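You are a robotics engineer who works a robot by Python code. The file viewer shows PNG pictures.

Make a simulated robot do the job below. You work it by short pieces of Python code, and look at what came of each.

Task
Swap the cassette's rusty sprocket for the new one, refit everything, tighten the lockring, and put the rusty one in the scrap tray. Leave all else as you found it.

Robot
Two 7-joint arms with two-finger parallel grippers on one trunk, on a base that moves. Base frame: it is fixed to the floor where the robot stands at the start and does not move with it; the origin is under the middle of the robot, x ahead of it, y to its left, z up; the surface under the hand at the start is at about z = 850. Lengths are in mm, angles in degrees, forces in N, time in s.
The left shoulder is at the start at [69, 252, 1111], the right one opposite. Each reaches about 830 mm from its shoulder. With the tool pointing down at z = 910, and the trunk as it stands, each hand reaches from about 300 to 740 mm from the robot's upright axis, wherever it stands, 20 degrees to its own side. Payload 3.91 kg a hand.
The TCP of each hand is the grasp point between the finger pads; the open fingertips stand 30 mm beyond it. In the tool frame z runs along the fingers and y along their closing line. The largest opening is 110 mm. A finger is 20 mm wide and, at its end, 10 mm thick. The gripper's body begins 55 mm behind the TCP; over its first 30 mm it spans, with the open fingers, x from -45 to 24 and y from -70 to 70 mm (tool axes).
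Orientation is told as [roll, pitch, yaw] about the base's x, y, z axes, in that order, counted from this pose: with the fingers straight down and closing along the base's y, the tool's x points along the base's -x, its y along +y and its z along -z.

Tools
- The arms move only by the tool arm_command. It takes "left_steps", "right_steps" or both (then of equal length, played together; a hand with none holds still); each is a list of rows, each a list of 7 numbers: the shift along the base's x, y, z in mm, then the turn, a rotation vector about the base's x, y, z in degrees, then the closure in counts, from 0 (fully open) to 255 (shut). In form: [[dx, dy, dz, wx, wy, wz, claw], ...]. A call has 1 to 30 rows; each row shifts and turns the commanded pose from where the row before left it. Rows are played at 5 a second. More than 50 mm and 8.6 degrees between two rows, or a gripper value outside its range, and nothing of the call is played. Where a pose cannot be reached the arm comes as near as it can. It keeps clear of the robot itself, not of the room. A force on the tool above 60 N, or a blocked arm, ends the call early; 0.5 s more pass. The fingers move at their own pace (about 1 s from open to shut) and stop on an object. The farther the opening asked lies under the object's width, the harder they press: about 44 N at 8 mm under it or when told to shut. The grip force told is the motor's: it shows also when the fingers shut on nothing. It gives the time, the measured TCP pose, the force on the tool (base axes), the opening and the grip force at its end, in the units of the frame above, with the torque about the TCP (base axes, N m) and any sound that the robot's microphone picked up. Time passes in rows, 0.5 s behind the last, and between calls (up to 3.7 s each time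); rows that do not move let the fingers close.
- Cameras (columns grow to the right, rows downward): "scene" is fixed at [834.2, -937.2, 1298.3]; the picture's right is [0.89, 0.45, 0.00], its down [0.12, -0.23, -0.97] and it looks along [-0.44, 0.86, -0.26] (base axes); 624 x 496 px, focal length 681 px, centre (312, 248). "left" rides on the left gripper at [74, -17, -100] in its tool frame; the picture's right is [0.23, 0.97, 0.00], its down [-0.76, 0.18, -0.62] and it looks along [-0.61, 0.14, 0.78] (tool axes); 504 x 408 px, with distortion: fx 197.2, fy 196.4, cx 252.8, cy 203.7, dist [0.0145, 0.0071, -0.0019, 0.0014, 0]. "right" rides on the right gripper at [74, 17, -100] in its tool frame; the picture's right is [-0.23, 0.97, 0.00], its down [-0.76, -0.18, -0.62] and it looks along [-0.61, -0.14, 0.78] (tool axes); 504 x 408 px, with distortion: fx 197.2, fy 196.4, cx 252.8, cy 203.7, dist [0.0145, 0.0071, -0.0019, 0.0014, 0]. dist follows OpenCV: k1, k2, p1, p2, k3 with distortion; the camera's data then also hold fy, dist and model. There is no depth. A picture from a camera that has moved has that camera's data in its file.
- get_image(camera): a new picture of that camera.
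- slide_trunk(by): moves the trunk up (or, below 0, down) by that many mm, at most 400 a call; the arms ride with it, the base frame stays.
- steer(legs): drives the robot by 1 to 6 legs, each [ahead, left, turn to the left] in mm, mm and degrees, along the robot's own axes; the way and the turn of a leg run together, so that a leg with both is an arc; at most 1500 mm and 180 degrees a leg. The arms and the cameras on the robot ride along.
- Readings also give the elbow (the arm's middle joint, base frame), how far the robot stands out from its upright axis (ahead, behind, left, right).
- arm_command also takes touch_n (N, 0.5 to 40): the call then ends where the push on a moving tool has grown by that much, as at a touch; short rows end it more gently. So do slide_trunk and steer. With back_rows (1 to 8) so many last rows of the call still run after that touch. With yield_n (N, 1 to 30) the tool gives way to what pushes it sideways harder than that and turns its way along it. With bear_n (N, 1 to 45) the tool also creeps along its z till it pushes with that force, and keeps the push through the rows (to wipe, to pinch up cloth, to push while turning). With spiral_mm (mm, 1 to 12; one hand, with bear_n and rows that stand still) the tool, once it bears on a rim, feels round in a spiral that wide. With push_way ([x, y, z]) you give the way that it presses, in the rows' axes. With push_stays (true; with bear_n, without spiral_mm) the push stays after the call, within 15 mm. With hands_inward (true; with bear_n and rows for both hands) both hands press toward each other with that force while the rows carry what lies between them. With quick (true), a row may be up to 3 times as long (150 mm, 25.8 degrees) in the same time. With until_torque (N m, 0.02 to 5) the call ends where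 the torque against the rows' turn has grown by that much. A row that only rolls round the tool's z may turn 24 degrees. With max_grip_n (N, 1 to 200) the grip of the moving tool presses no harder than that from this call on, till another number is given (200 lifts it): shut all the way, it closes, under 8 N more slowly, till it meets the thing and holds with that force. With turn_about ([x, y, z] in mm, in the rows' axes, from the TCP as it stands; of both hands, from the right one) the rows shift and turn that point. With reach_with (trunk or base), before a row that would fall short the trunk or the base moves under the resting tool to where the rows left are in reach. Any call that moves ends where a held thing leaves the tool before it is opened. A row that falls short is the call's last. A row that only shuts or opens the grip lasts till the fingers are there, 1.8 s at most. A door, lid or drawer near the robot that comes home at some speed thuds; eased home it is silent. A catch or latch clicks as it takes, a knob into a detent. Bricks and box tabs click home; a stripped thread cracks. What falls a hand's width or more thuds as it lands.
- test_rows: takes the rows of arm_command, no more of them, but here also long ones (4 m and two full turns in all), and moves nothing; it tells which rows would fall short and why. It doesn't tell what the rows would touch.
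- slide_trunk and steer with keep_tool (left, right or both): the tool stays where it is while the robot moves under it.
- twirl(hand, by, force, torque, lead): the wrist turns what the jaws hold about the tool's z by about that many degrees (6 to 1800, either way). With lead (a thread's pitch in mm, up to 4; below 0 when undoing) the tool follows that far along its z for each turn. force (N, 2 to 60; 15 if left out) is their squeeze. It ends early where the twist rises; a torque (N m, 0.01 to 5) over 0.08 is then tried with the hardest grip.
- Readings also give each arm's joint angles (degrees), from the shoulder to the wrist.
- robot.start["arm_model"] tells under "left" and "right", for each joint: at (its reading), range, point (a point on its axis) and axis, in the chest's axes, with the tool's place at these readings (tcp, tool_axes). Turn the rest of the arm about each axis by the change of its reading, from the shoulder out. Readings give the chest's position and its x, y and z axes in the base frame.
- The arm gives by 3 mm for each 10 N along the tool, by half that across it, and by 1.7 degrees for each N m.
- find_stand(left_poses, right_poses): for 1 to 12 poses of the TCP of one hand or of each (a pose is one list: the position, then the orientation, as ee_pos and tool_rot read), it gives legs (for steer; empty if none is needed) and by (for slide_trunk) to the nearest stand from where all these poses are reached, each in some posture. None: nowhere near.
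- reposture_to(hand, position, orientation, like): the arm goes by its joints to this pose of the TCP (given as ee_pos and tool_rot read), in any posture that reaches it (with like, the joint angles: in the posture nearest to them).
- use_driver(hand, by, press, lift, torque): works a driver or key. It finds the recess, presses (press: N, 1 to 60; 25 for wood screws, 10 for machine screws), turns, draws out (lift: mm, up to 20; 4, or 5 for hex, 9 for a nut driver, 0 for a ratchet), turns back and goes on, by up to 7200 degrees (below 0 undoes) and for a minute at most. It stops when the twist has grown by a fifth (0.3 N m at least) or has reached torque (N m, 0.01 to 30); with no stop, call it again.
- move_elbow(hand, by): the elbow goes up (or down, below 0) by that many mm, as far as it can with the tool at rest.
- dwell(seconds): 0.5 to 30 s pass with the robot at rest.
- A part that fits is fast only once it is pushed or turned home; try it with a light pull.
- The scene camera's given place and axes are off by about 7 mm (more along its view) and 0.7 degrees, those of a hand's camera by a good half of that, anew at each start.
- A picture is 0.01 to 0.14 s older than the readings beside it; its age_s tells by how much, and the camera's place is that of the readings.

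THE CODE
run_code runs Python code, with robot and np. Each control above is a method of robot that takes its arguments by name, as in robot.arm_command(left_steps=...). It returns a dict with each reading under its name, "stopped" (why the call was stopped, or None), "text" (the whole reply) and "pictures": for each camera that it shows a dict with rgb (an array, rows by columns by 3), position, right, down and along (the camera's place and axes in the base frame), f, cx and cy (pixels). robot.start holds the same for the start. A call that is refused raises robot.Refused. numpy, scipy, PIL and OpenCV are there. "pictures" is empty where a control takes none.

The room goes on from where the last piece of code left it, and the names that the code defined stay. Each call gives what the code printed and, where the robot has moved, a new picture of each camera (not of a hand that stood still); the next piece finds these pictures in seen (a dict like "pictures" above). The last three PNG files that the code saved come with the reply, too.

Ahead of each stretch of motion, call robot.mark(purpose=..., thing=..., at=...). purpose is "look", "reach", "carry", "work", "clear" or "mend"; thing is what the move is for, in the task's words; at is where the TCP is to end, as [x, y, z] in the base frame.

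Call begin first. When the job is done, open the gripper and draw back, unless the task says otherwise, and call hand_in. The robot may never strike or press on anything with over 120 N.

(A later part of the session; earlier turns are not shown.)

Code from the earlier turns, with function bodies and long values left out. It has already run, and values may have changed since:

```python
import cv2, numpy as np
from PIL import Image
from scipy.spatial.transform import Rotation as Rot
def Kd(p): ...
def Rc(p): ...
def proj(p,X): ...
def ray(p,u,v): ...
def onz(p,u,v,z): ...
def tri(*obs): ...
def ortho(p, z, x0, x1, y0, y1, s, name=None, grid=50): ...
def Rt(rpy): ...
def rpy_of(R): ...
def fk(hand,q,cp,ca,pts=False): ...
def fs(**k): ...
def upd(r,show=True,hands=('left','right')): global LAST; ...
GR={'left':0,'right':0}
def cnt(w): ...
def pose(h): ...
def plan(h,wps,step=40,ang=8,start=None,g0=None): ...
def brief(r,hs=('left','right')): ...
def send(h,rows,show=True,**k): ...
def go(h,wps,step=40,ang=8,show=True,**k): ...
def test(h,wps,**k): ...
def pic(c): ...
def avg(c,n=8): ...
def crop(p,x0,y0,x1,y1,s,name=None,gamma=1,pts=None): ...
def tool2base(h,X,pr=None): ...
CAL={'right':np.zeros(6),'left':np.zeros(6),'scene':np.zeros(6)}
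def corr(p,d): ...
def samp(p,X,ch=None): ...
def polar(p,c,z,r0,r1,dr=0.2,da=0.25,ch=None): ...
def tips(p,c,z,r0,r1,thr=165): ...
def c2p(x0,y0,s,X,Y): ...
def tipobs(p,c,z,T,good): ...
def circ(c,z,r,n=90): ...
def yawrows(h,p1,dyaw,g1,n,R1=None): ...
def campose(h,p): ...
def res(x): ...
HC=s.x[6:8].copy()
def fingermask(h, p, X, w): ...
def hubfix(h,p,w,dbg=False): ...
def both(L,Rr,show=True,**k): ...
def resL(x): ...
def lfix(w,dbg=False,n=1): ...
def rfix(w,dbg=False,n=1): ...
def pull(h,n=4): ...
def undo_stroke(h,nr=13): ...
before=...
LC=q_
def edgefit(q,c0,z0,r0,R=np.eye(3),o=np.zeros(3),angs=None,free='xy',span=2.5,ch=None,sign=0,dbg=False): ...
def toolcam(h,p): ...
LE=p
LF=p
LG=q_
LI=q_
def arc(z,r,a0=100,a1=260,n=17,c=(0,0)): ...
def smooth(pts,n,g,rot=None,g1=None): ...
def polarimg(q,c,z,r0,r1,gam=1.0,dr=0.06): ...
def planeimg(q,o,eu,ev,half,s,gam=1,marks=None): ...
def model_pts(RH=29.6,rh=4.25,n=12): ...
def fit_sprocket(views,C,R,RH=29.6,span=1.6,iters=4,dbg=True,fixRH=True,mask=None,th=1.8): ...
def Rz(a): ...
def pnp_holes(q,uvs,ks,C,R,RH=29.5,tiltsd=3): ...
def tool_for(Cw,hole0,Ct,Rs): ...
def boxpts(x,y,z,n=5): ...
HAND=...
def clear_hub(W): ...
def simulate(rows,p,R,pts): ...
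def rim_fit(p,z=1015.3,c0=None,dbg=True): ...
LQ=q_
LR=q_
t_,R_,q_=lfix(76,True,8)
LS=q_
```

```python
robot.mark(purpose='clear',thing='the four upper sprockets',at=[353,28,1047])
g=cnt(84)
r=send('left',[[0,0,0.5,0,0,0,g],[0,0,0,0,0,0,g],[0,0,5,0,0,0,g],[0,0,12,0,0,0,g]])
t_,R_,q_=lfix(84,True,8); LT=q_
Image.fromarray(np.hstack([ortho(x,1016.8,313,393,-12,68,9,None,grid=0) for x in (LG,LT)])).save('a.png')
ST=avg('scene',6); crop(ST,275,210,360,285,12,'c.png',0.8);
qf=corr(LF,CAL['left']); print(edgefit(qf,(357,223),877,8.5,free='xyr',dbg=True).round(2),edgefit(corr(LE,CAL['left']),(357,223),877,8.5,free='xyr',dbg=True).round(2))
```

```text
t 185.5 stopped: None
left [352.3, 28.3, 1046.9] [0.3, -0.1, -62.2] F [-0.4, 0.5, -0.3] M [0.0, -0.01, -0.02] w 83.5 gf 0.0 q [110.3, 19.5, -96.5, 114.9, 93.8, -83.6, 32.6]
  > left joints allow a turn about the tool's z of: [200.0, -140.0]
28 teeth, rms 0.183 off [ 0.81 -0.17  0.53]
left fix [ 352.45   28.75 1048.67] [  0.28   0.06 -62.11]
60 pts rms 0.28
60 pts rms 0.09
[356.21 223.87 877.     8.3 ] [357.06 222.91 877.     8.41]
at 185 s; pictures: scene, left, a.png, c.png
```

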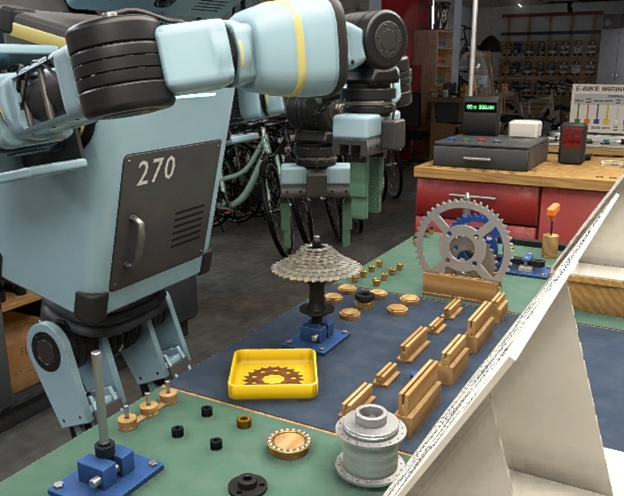

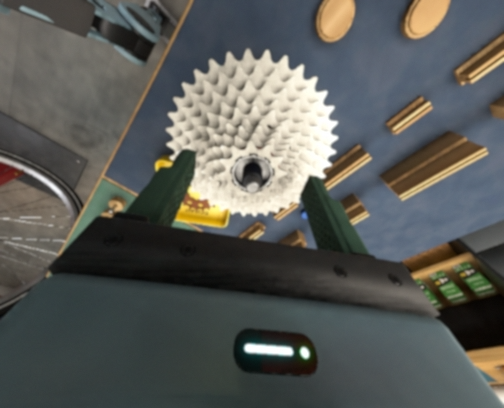

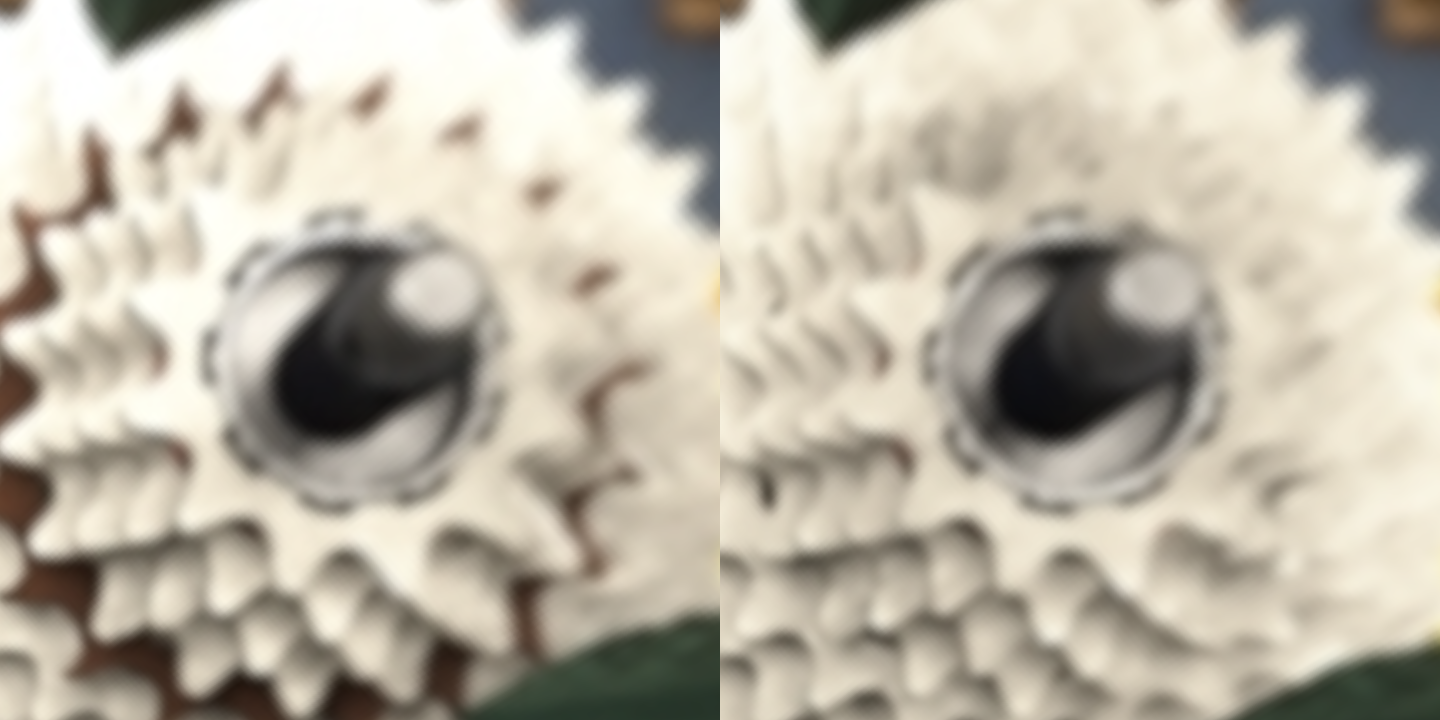

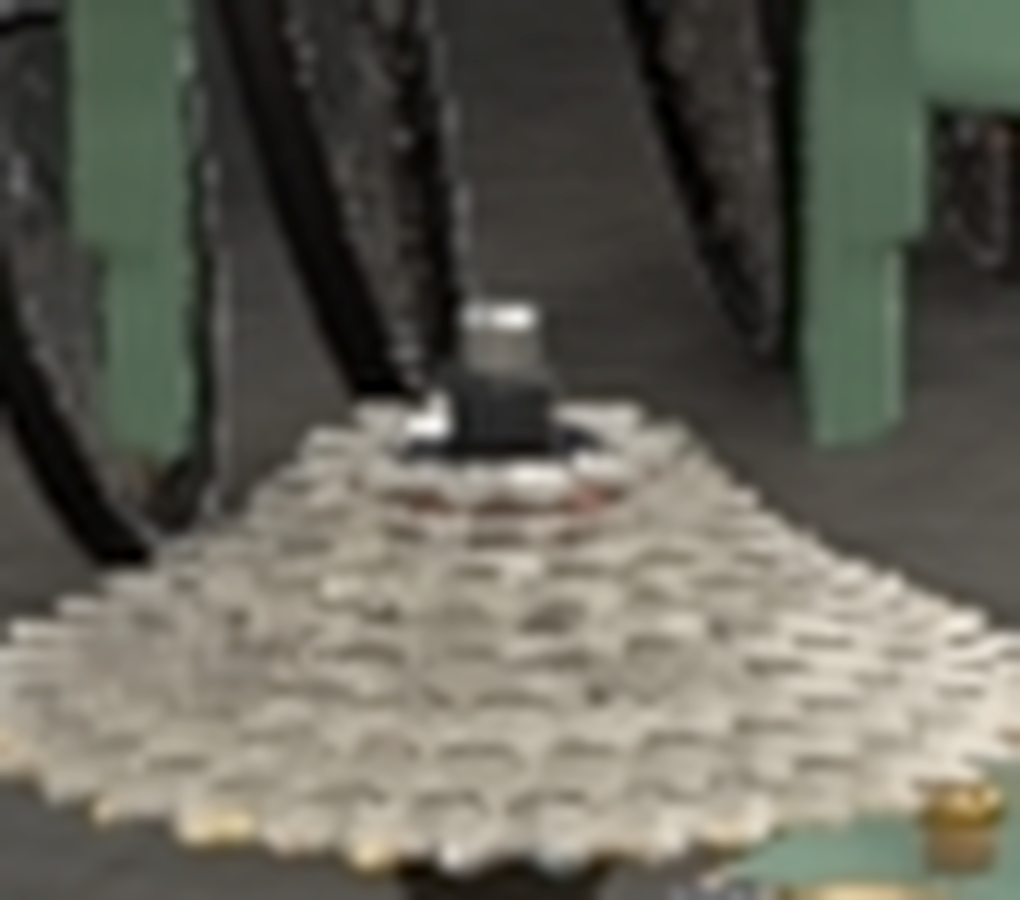

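```python
robot.mark(purpose='reach',thing='lockring',at=[357,223.3,901])
rv=Rot.from_matrix(Rt([0,0,0])@R_.T).as_rotvec(degrees=True)
rows=smooth([t_,[353,42,1080],[355,140,1080],[357,212,1030],[357,223.3,965],[357,223.3,916]],17,GR['left'],rv,cnt(48))
print([x[0] for x in simulate(rows,t_,R_,HAND*[1,-1,1])[0]],robot.test_rows(left_steps=rows)['text'])
r=send('left',rows)
p=avg('left',4); tp,RR=campose('left',p); q=corr(p,CAL['left'])
h=edgefit(q,(357,223.3),877,8.5,free='xyr',dbg=True); o_=edgefit(q,h[:2],877,19,free='xyr',angs=np.r_[-60:61:5],dbg=True); print(tp.round(2),rpy_of(RR).round(2),h.round(2),o_.round(2))
crop(p,195,100,315,220,8,'a.png',0.7,proj(q,np.vstack([circ(h[:2],877,8.4,24),circ(h[:2],877,19.2,40)])));
```

```text
[25, 28, 33, 29, 25, 35, 51, 56, 52, 50, 52, 56, 55, 49, 48, 48, 48] every row is in reach
t 189.4 stopped: None
left [356.7, 221.1, 911.2] [-0.3, 0.2, -0.1] F [-0.9, 0.3, 0.6] M [0.01, -0.01, -0.02] w 48.6 gf 0.1 q [96.3, 51.7, -107.3, 123.0, 73.5, -73.3, 74.2]
  > left joints allow a turn about the tool's z of: [250.0, -100.0]
60 pts rms 0.3
25 pts rms 0.15
[354.11 220.12 912.99] [-0.38  0.33  0.09] [355.04 222.45 877.     8.28] [355.63 222.5  877.    18.71]
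at 189 s; pictures: scene, left, a.png
```

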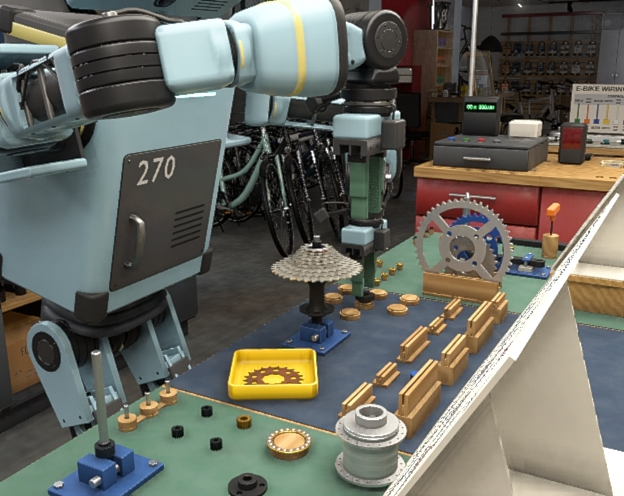

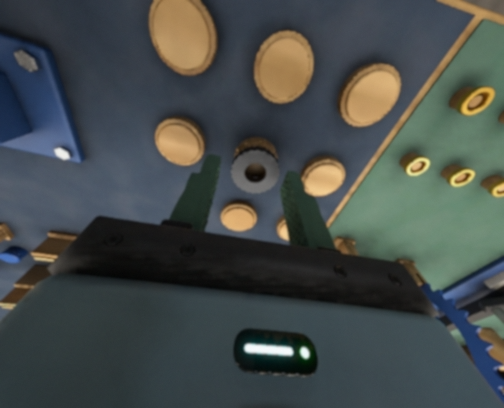

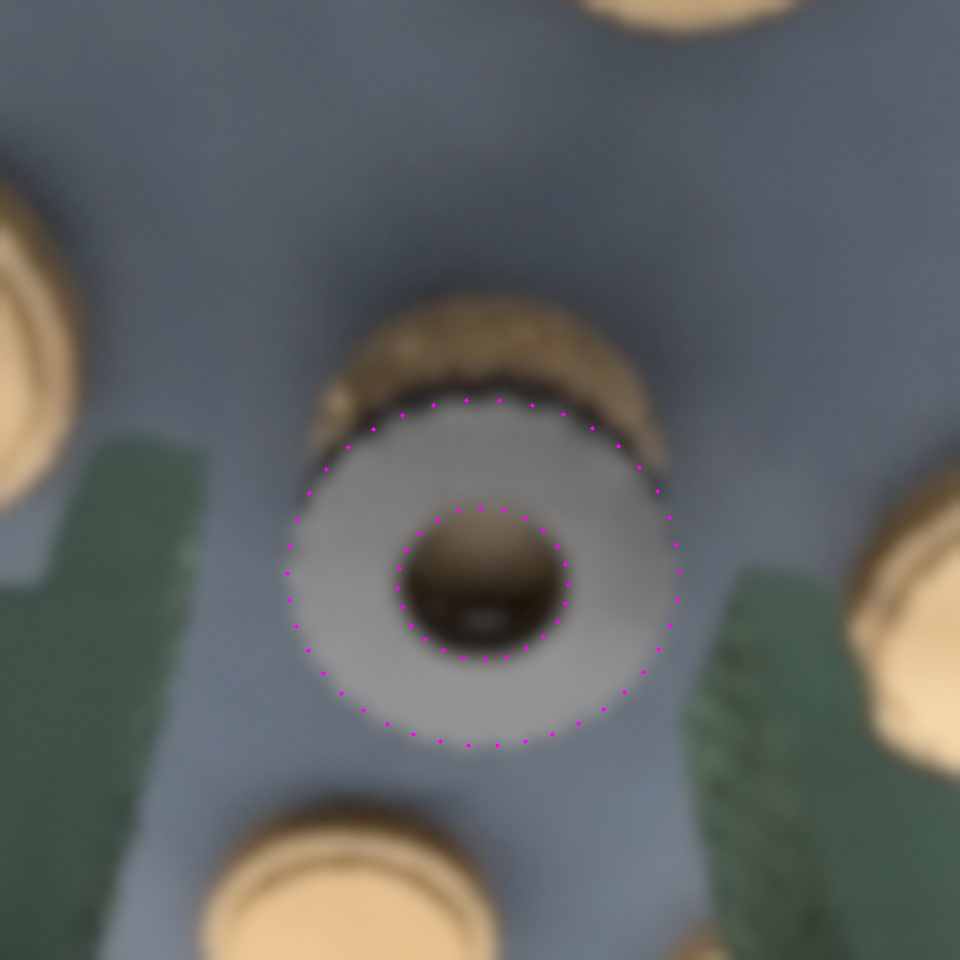

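```python
g=GR['left']
rows=[[0.45,1.2,-4.5,0.18,-0.15,0,g]]*2+[[0,0,-2.3,0,0,0,g],[0,0,-1.2,0,0,0,g],[0,0,0,0,0,0,g],[0,0,0,0,0,0,255],[0,0,0,0,0,0,255]]
r=send('left',rows)
p=avg('left',4); tp,RR=campose('left',p); LU=p
print(tp.round(2),rpy_of(RR).round(2),edgefit(toolcam('left',p),(0,0),24,8.5,free='xyr',dbg=True).round(2))
robot.mark(purpose='carry',thing='lockring',at=[353.2,27.7,1052])
rv=Rot.from_matrix(Rt([0,0,68])@RR.T).as_rotvec(degrees=True)
rows=smooth([tp,[355,222,965],[356,208,1035],[355,130,1086],[353.4,40,1090],[353.2,27.7,1082]],18,255,rv)
print([x[0] for x in simulate(rows,tp,RR,np.vstack([HAND*[1,-1,1],circ((0,0),39,13,12)]))[0]],robot.test_rows(left_steps=rows)['text'])
r=send('left',rows)
t_,R_,q_=lfix(37,True,6); LV=q_
print(edgefit(toolcam('left',LV),(0,0),24,8.5,free='xyr',dbg=True).round(2))
Image.fromarray(np.hstack([crop(x,215,130,290,215,7,None,0.7) for x in (LU,LV,LC)])).save('a.png')
crop(avg('scene',6),275,195,360,285,12,'c.png',0.6);
```

```text
t 191.1 stopped: None
left [359.4, 222.8, 901.5] [-0.1, -0.3, 0.0] F [-0.7, -0.1, -0.4] M [0.0, 0.02, 0.02] w 37.4 gf 44.0 q [95.0, 51.6, -107.8, 122.1, 71.6, -72.4, 74.1]
  > left_mean force: [-0.19, -0.09, 0.35]
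  > right_mean force: [0.15, 0.1, -0.04]
  > left joints allow a turn about the tool's z of: [250.0, -100.0]
60 pts rms 0.09
[357.79 224.3  902.89] [-0.1  -0.15 -0.08] [ 0.98 -0.52 24.    8.23]
[49, 48, 48, 47, 54, 54, 51, 52, 55, 61, 62, 53, 40, 23, 17, 16, 11, 11] every row is in reach
t 195.2 stopped: None
left [352.3, 26.4, 1079.4] [0.4, -0.2, 67.9] F [0.4, 0.4, -0.5] M [0.04, 0.02, -0.01] w 37.4 gf 44.5 q [113.8, 19.2, -94.4, 113.9, 98.8, -85.5, 161.7]
  > left joints allow a turn about the tool's z of: [330.0, -10.0]
25 teeth, rms 0.174 off [2.26 0.43 1.2 ]
left fix [ 351.98   25.78 1081.58] [ 0.25 -0.06 67.91]
60 pts rms 0.79
[ 0.87 -0.5  24.    8.23]
at 195 s; pictures: scene, left, a.png, c.png
```

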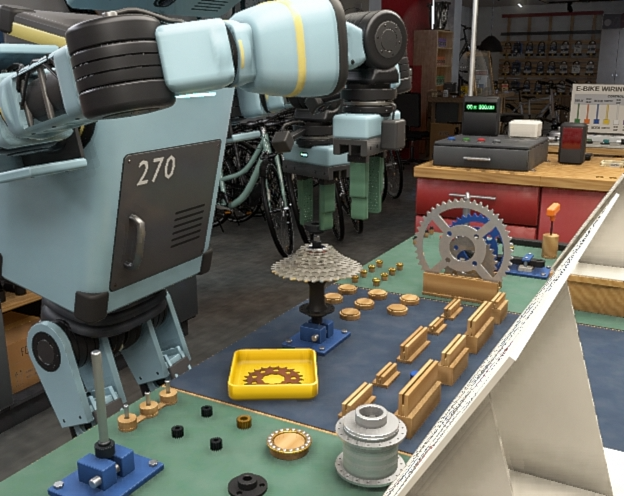

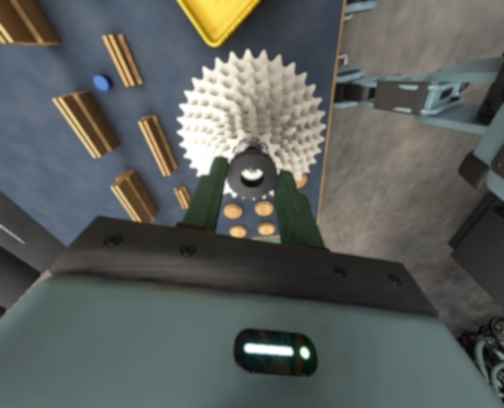

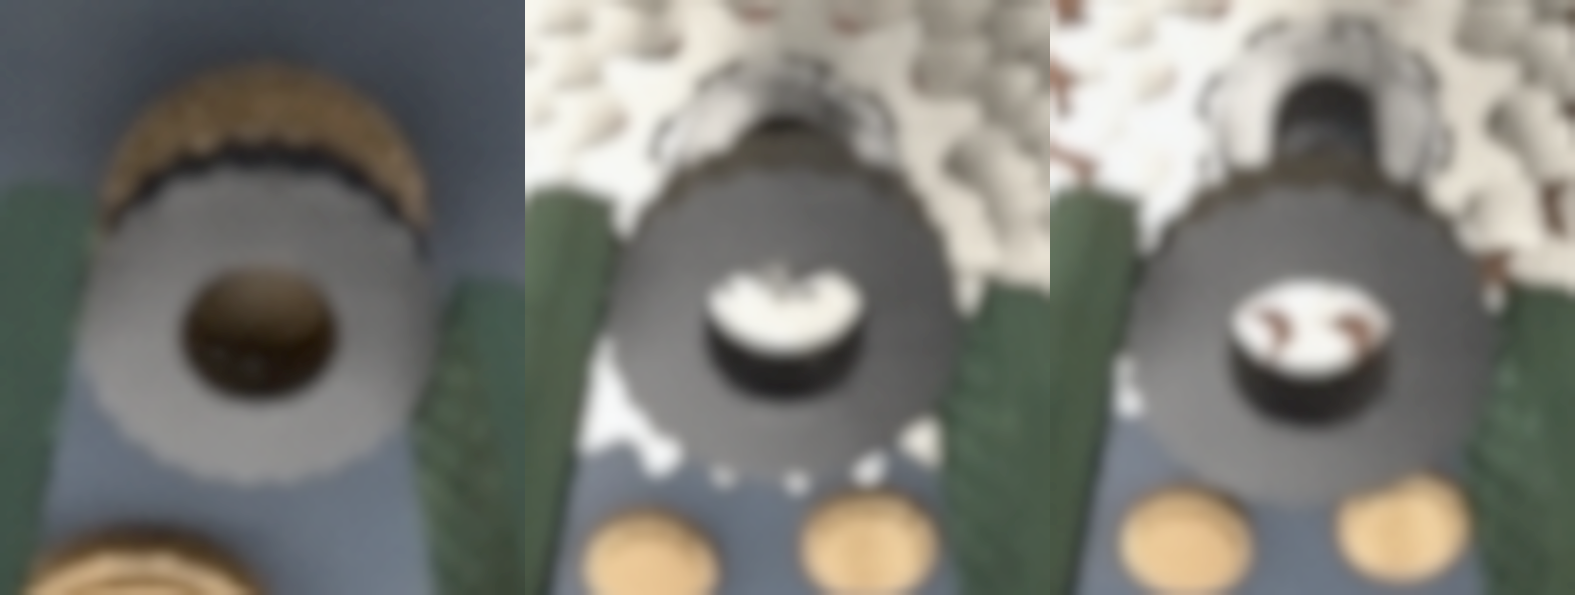

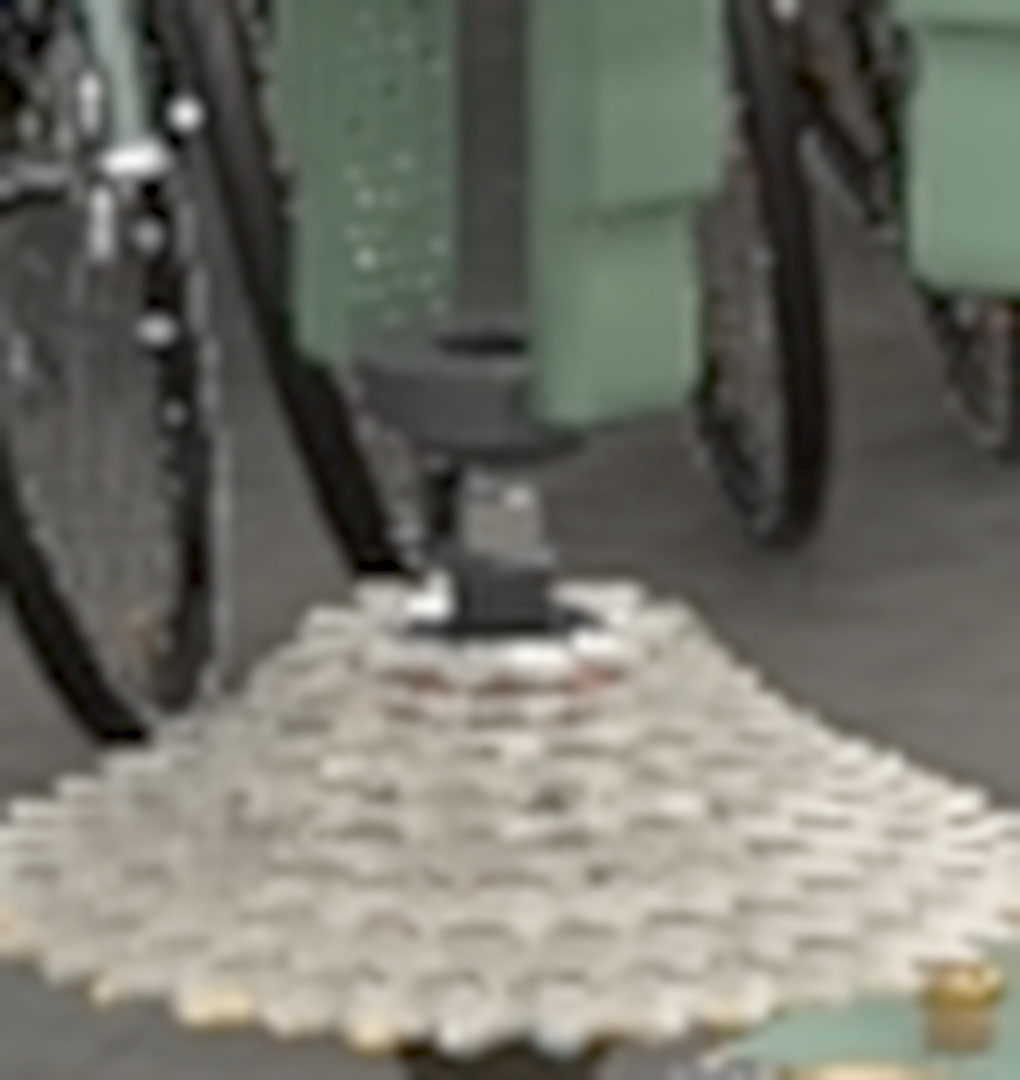

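```python
off=R_@np.array([0,-0.4,0]); TG=HC-off[:2]
fix=Rot.from_matrix(Rt([0,0,68])@R_.T).as_rotvec(degrees=True)
r=send('left',smooth([t_,[*TG,1066]],5,255,fix),touch_n=3)
t_,R_,q_=lfix(37,True,4)
d=TG-t_[:2]
r=send('left',[[d[0]/2,d[1]/2,-1.5,0,0,0,255]]*2+[[0,0,-0.9,0,0,0,255]]*15,touch_n=3)
t_,R_,q_=lfix(37,True,6); LW=q_
Image.fromarray(np.hstack([crop(x,215,135,290,215,9,None,0.7) for x in (LW,before[2])])).save('a.png')
crop(avg('scene',6),275,205,360,285,12,'c.png',0.6);
```

```text
t 196.5 stopped: None
left [352.5, 28.3, 1064.2] [0.4, -0.1, 67.9] F [-0.4, -0.2, 1.2] M [-0.03, 0.04, 0.0] w 37.4 gf 44.3 q [112.3, 19.6, -95.5, 114.2, 96.8, -84.5, 161.6]
  > left joints allow a turn about the tool's z of: [330.0, -10.0]
27 teeth, rms 0.168 off [2.58 0.1  1.29]
left fix [ 353.42   28.27 1066.82] [ 0.24 -0.02 67.88]
t 198.1 stopped: stopped in row 5 (left hand): the force on the tool changed by as much as was asked; the commanded pose now lies on the row's line, as far along as the tool got
left [352.7, 28.9, 1060.3] [0.3, 0.1, 67.8] F [-1.6, -2.3, 0.9] M [-0.12, 0.04, 0.03] w 37.4 gf 44.2 q [111.8, 19.7, -95.8, 114.3, 96.2, -84.0, 161.7]
  > left joints allow a turn about the tool's z of: [330.0, -10.0]
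  > stopped in row 5 (left hand): the force on the tool changed by as much as was asked; the commanded pose now lies on the row's line, as far along as the tool got
27 teeth, rms 0.21 off [ 1.93  0.09 -0.07]
left fix [ 353.25   27.77 1061.82] [ 0.21  0.15 67.85]
at 198 s; pictures: scene, left, a.png, c.png
```

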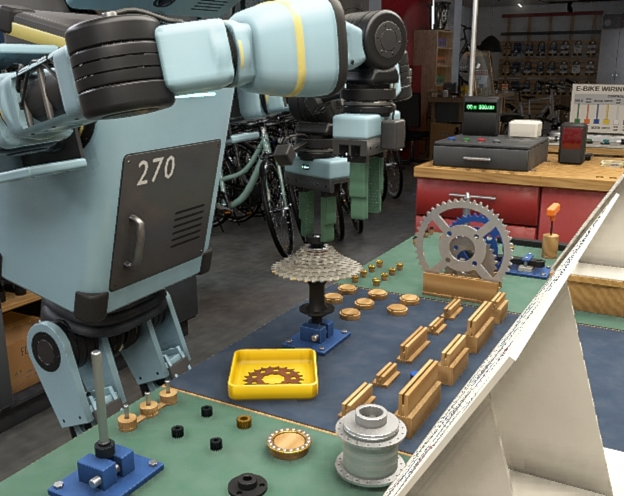

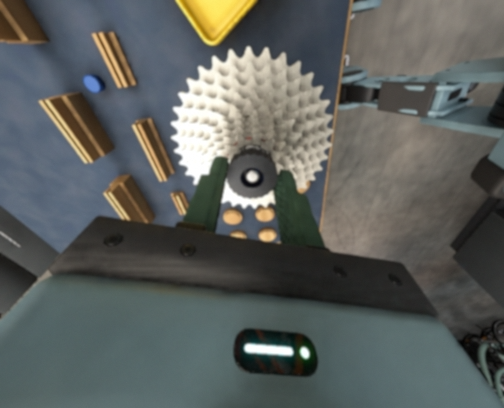

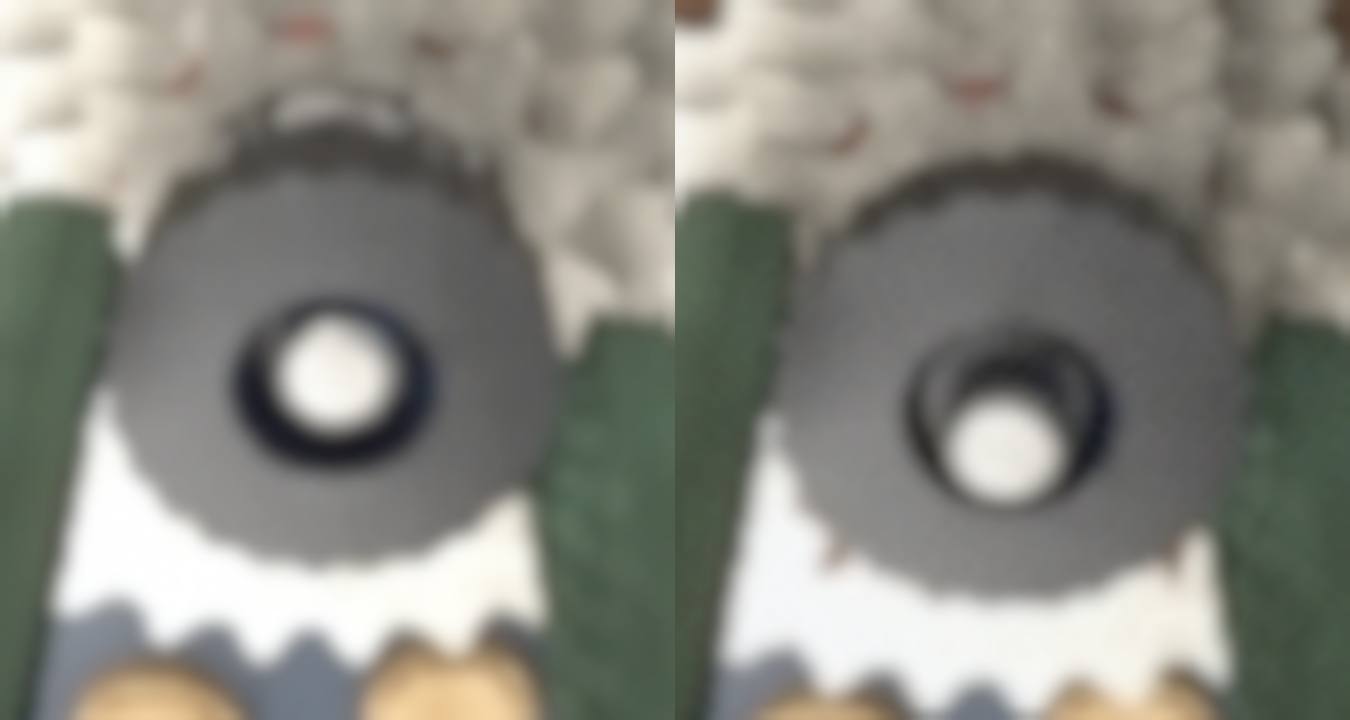

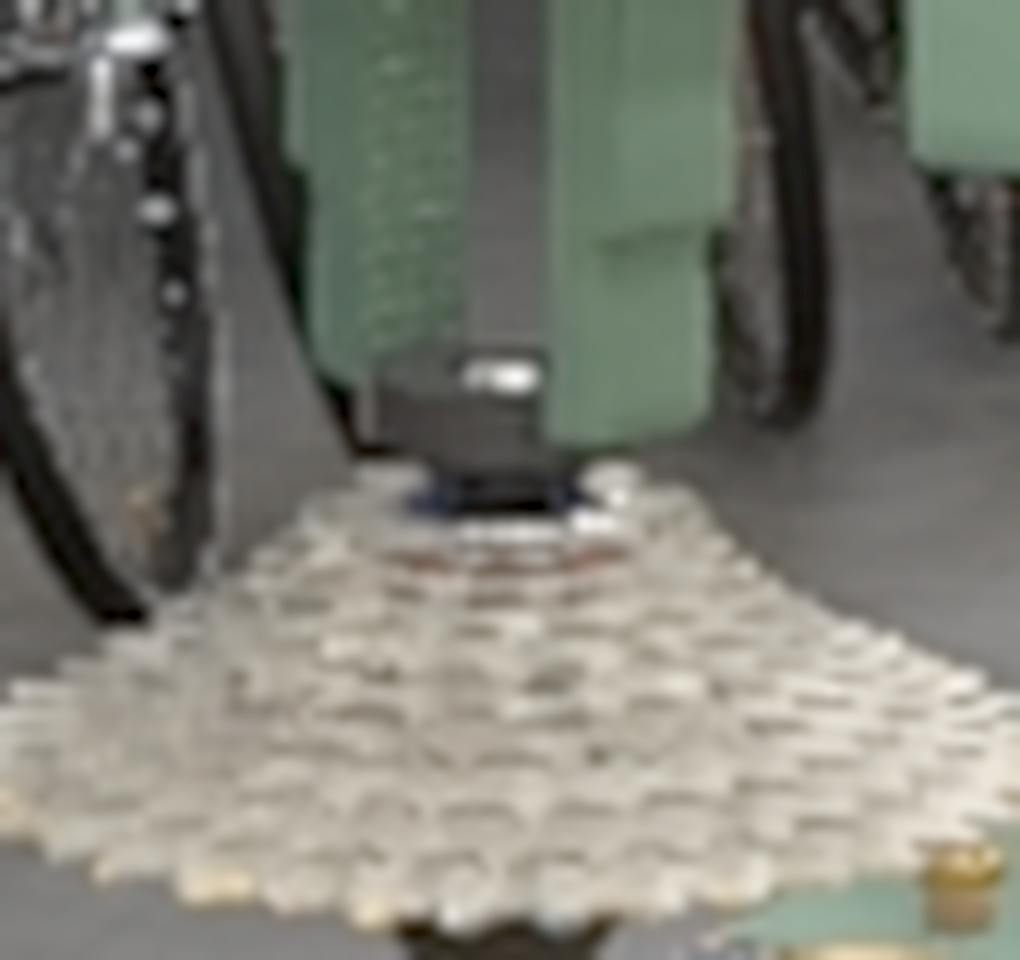

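```python
r=send('left',[[-0.3,-0.5,0,0,0,0,255],[-0.25,-0.45,-0.5,0,0,0,255]]+[[0,0,-0.9,0,0,0,255]]*12,touch_n=4)
t_,R_,q_=lfix(37,True,6); LX=q_
Image.fromarray(np.hstack([crop(x,215,135,290,215,9,None,0.7) for x in (LX,before[2])])).save('a.png')
crop(avg('scene',6),275,205,360,285,12,'c.png',0.6);
```

```text
t 200.4 stopped: stopped in row 9 (left hand): the force on the tool changed by as much as was asked; the commanded pose now lies on the row's line, as far along as the tool got
left [353.1, 27.9, 1054.9] [0.0, -0.1, 68.2] F [-0.1, -0.1, -0.4] M [0.07, 0.05, 0.01] w 37.4 gf 44.1 q [111.3, 19.3, -96.3, 114.4, 95.3, -83.7, 162.5]
  > left joints allow a turn about the tool's z of: [330.0, -10.0]
  > stopped in row 9 (left hand): the force on the tool changed by as much as was asked; the commanded pose now lies on the row's line, as far along as the tool got
26 teeth, rms 0.174 off [1.19 0.81 0.14]
left fix [ 352.66   26.66 1056.35] [ 0.09  0.04 68.25]
at 200 s; pictures: scene, left, a.png, c.png
```

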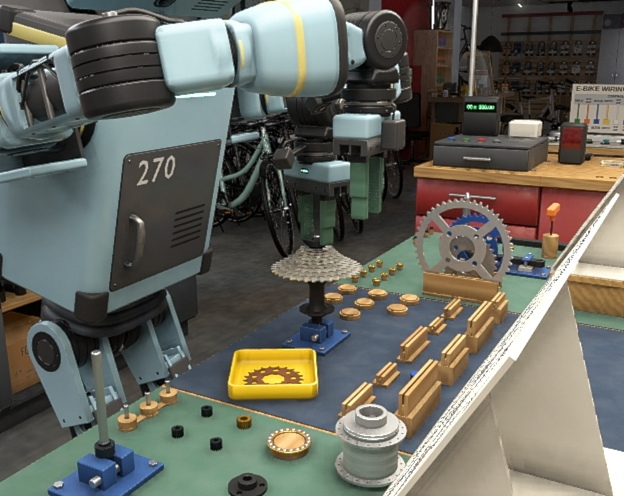

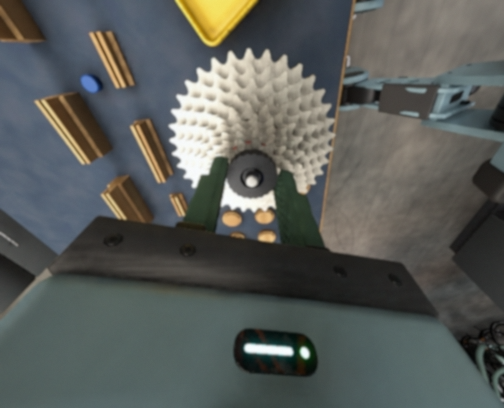

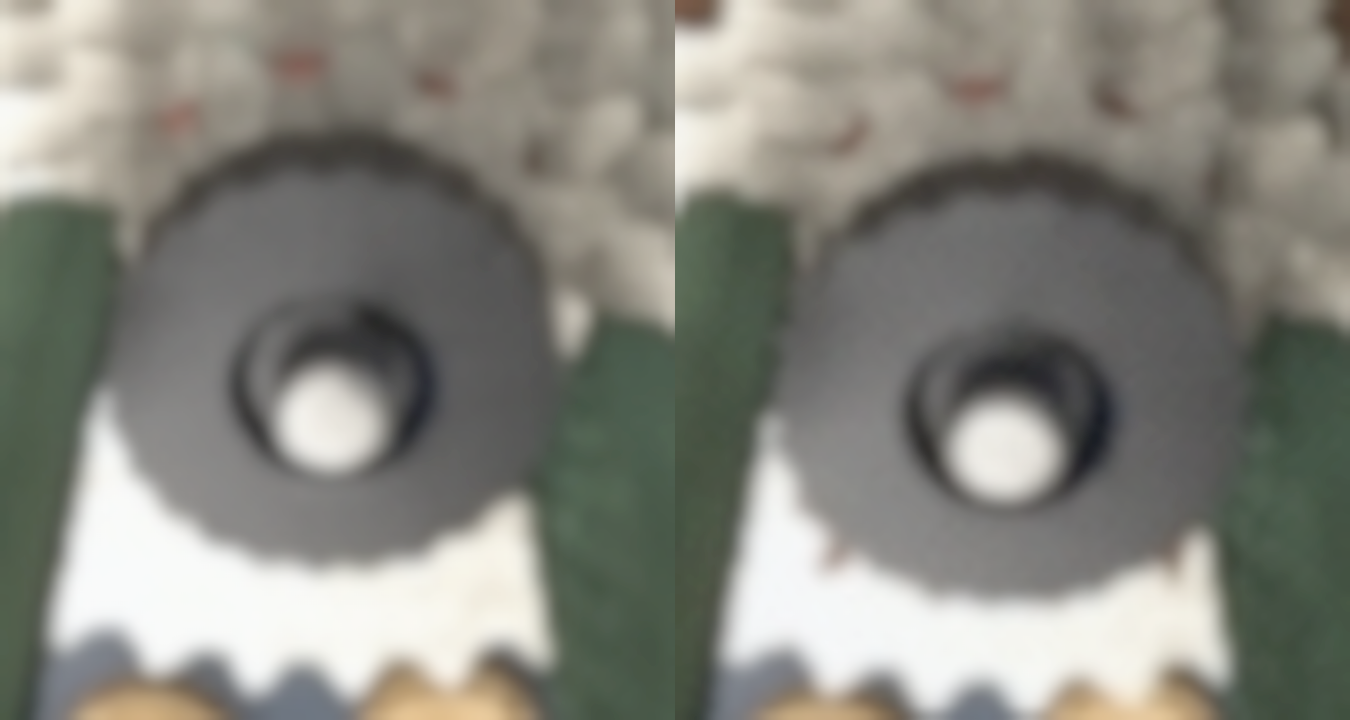

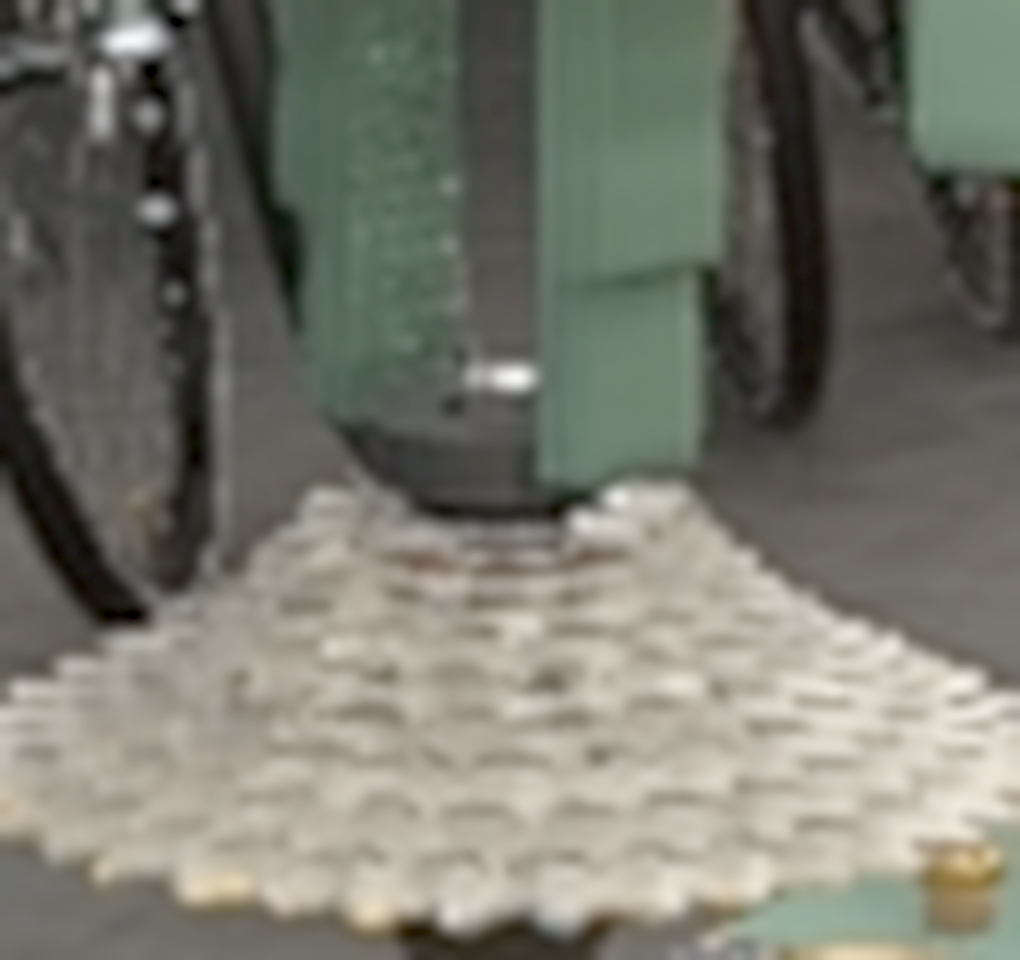

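```python
robot.mark(purpose='work',thing='lockring',at=[353.2,27.7,1048])
ab=[float(HC[0]-t_[0]),float(HC[1]-t_[1]),0.0]
rows=[[0,0,-1.0,0,0,0,255]]+[[0,0,-0.1,0,0,-8,255]]*3+[[0,0,-23/360,0,0,-23,255]]*12
r=send('left',rows,until_torque=0.4,turn_about=ab)
t_,R_,q_=lfix(37,True,6); LY=q_
Image.fromarray(np.hstack([crop(x,215,135,290,215,9,None,0.7) for x in (LX,LY)])).save('a.png')
crop(avg('scene',6),275,205,360,285,12,'c.png',0.6);
```

```text
t 204.0 stopped: None
left [353.2, 27.6, 1054.3] [0.1, -0.1, 127.9] F [-2.8, -1.8, 3.7] M [-0.01, -0.01, 0.03] w 37.4 gf 43.8 q [105.5, 19.8, -90.7, 114.1, 92.1, -89.1, -137.7]
  > left joints allow a turn about the tool's z of: [30.0, -310.0]
21 teeth, rms 0.186 off [1.88 0.61 0.26]
left fix [ 354.1    26.69 1055.45] [  0.15  -0.09 127.95]
at 204 s; pictures: scene, left, a.png, c.png
```

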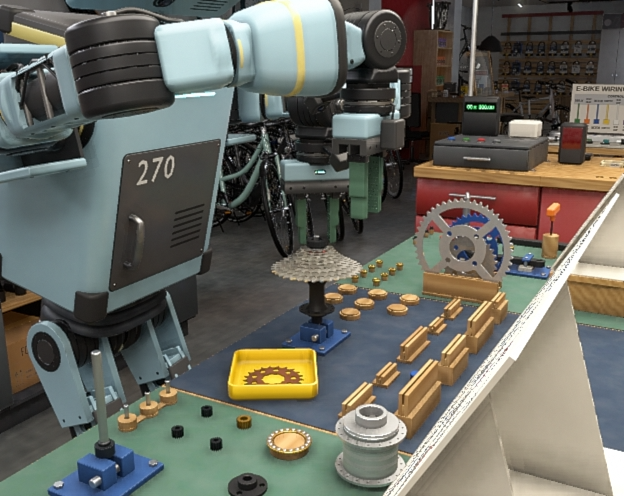

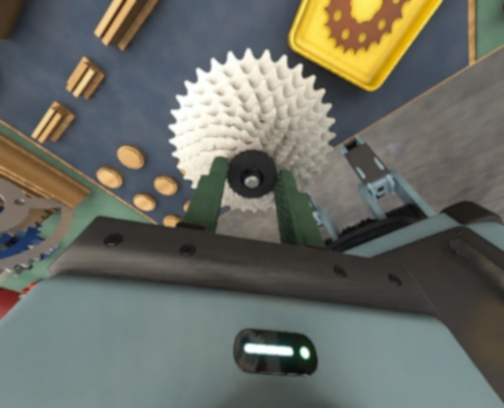

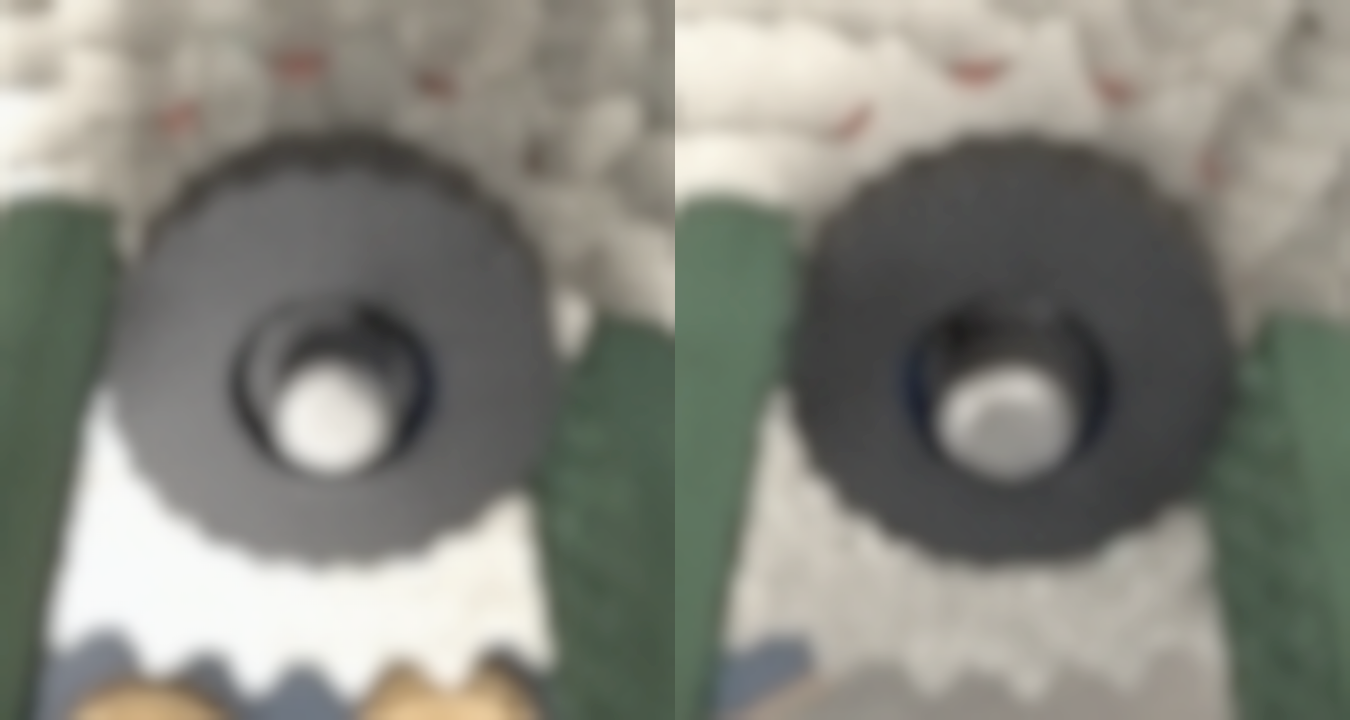

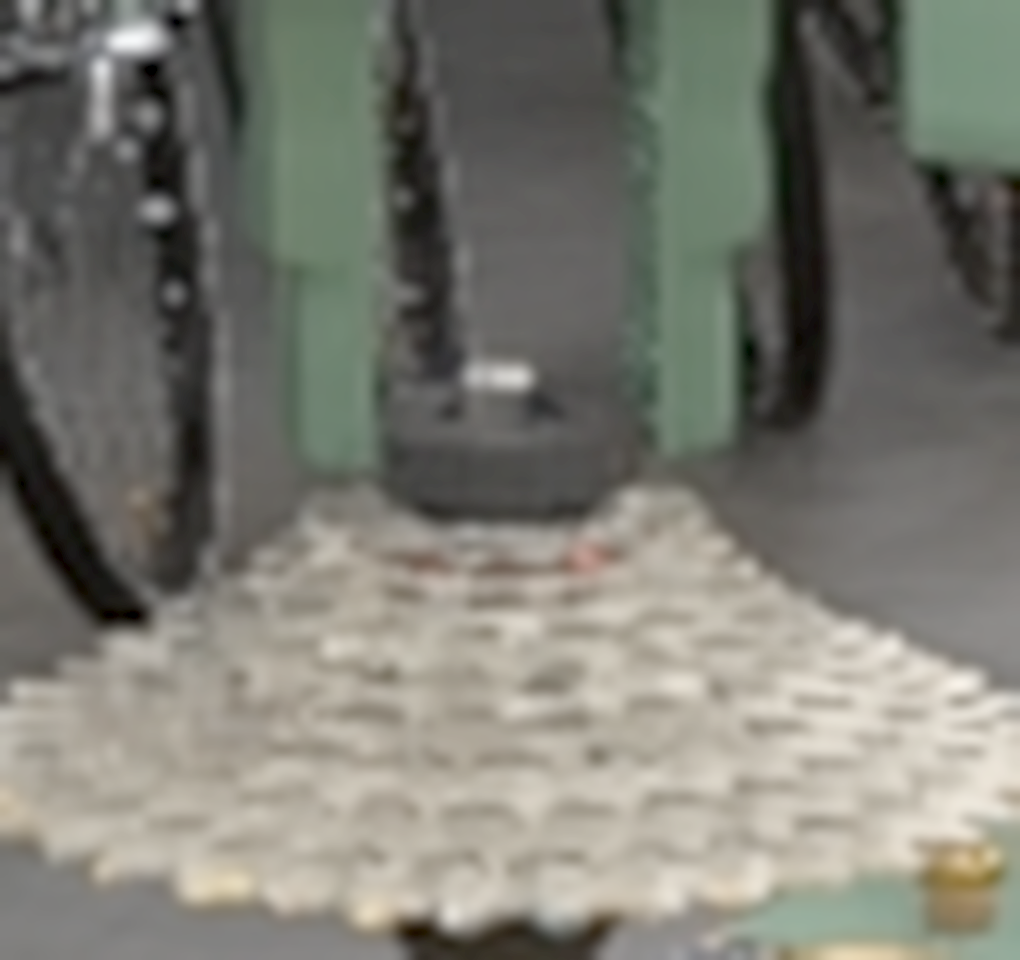

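```python
def back(h,d,nr=13):
    g=cnt(46)
    return send(h,[[0,0,0,0,0,0,g]]+[[d[0]/nr,d[1]/nr,d[2]/nr,0,0,23,g]]*nr,show=False)
def tighten(h,nr=13,tq=0.5):
    return send(h,[[0,0,0,0,0,0,255]]+[[0,0,-23/360,0,0,-23,255]]*nr,until_torque=tq)
back('left',[-1.2,0.75,-2.6]); t_,R_,q_=lfix(46,True)
r=tighten('left'); t_,R_,q_=lfix(37,True)
if not r['stopped']:
    back('left',[0,0,0]); t_,R_,q_=lfix(46,True)
    r=tighten('left'); t_,R_,q_=lfix(37,True)
crop(avg('scene',6),275,205,360,285,12,'c.png',0.6);
```

```text
26 teeth, rms 0.183 off [1.74 0.51 1.48]
left fix [ 353.94   28.11 1050.45] [ 0.2  -0.13 67.18]
t 211.8 stopped: None
left [351.2, 28.9, 1048.7] [0.1, 0.0, 127.7] F [-0.2, -3.0, 0.0] M [-0.09, 0.01, 0.05] w 37.2 gf 43.9 q [105.3, 20.1, -91.4, 114.8, 91.3, -88.4, -137.6]
  > left joints allow a turn about the tool's z of: [30.0, -310.0]
19 teeth, rms 0.357 off [2.67 0.95 0.38]
left fix [ 353.01   28.29 1049.75] [  0.1    0.15 127.72]
26 teeth, rms 0.315 off [ 1.95 -0.07  0.89]
left fix [ 354.03   28.1  1050.59] [ 0.03  0.04 67.47]
t 218.8 stopped: None
left [350.9, 28.1, 1047.8] [0.2, 0.2, 127.8] F [-1.0, -1.8, 2.1] M [0.0, 0.02, 0.02] w 37.6 gf 43.7 q [105.1, 20.1, -91.3, 114.7, 91.3, -88.4, -137.6]
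  > left joints allow a turn about the tool's z of: [30.0, -310.0]
21 teeth, rms 0.144 off [ 2.98 -0.26 -0.33]
left fix [ 352.86   28.21 1049.71] [  0.17   0.2  127.85]
at 219 s; pictures: scene, left, c.png
```

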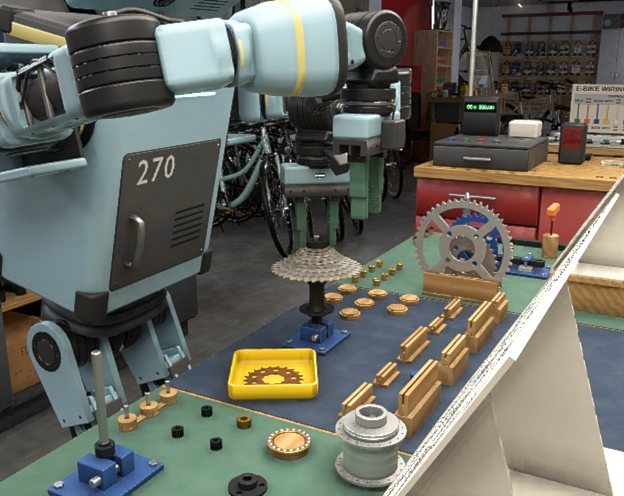

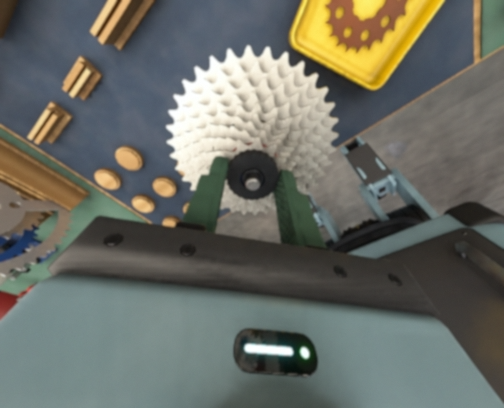

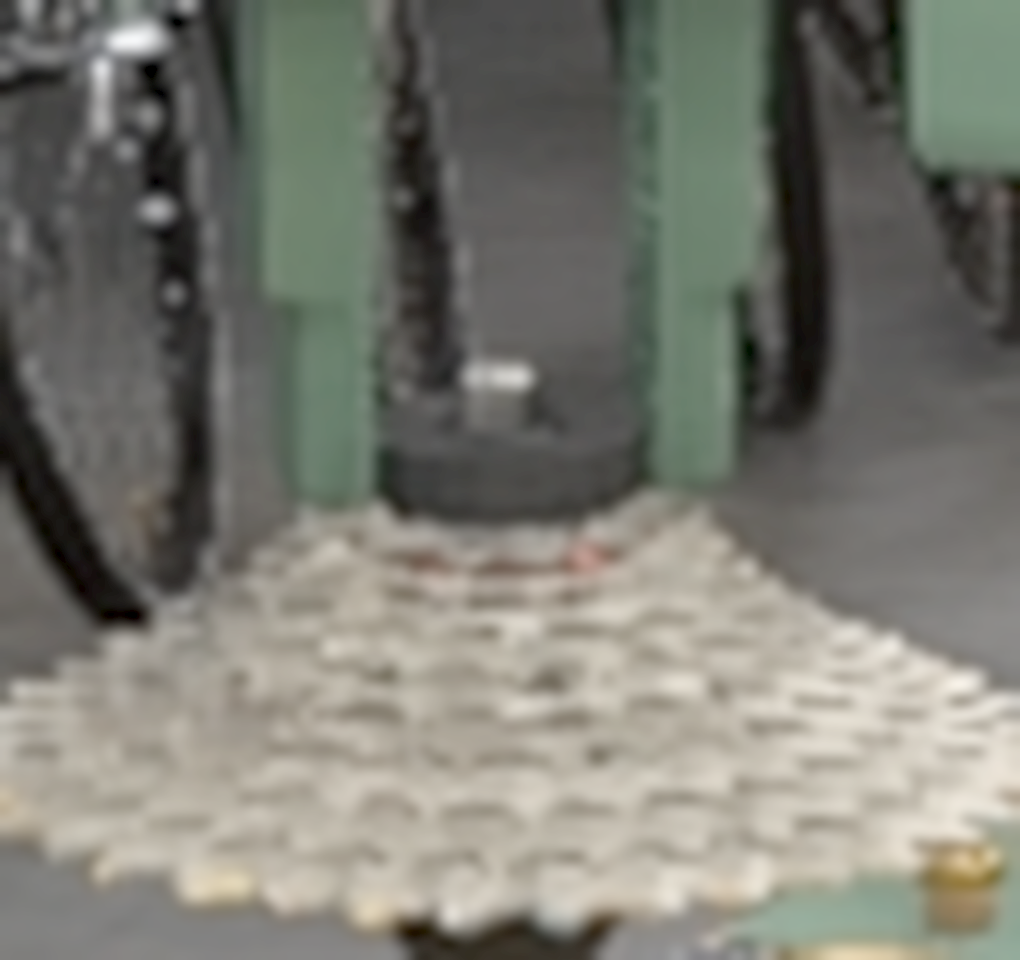

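```python
back('left',[-0.3,-0.4,0.3]); t_,R_,q_=lfix(46,True)
r=send('left',[[0,0,0,0,0,0,255]]+[[0,0,-23/360,0,0,-23,255]]*7+[[0,0,-11.5/360,0,0,-11.5,255]]*12,until_torque=0.4); t_,R_,q_=lfix(37,True,3)
crop(avg('scene',6),275,205,360,285,12,'c.png',0.6);
```

```text
26 teeth, rms 0.183 off [ 1.67 -0.94  0.5 ]
left fix [ 352.48   28.69 1048.19] [ 0.11  0.21 67.42]
t 227.2 stopped: None
left [353.2, 27.5, 1045.8] [0.1, 0.0, 128.0] F [-0.9, -1.8, 0.3] M [-0.06, 0.05, 0.0] w 37.5 gf 43.7 q [105.1, 20.0, -91.7, 114.6, 91.2, -88.3, -137.5]
  > left joints allow a turn about the tool's z of: [30.0, -310.0]
20 teeth, rms 0.132 off [2.7  1.62 0.24]
left fix [ 353.02   27.88 1047.89] [  0.02   0.07 127.9 ]
at 227 s; pictures: scene, c.png
```

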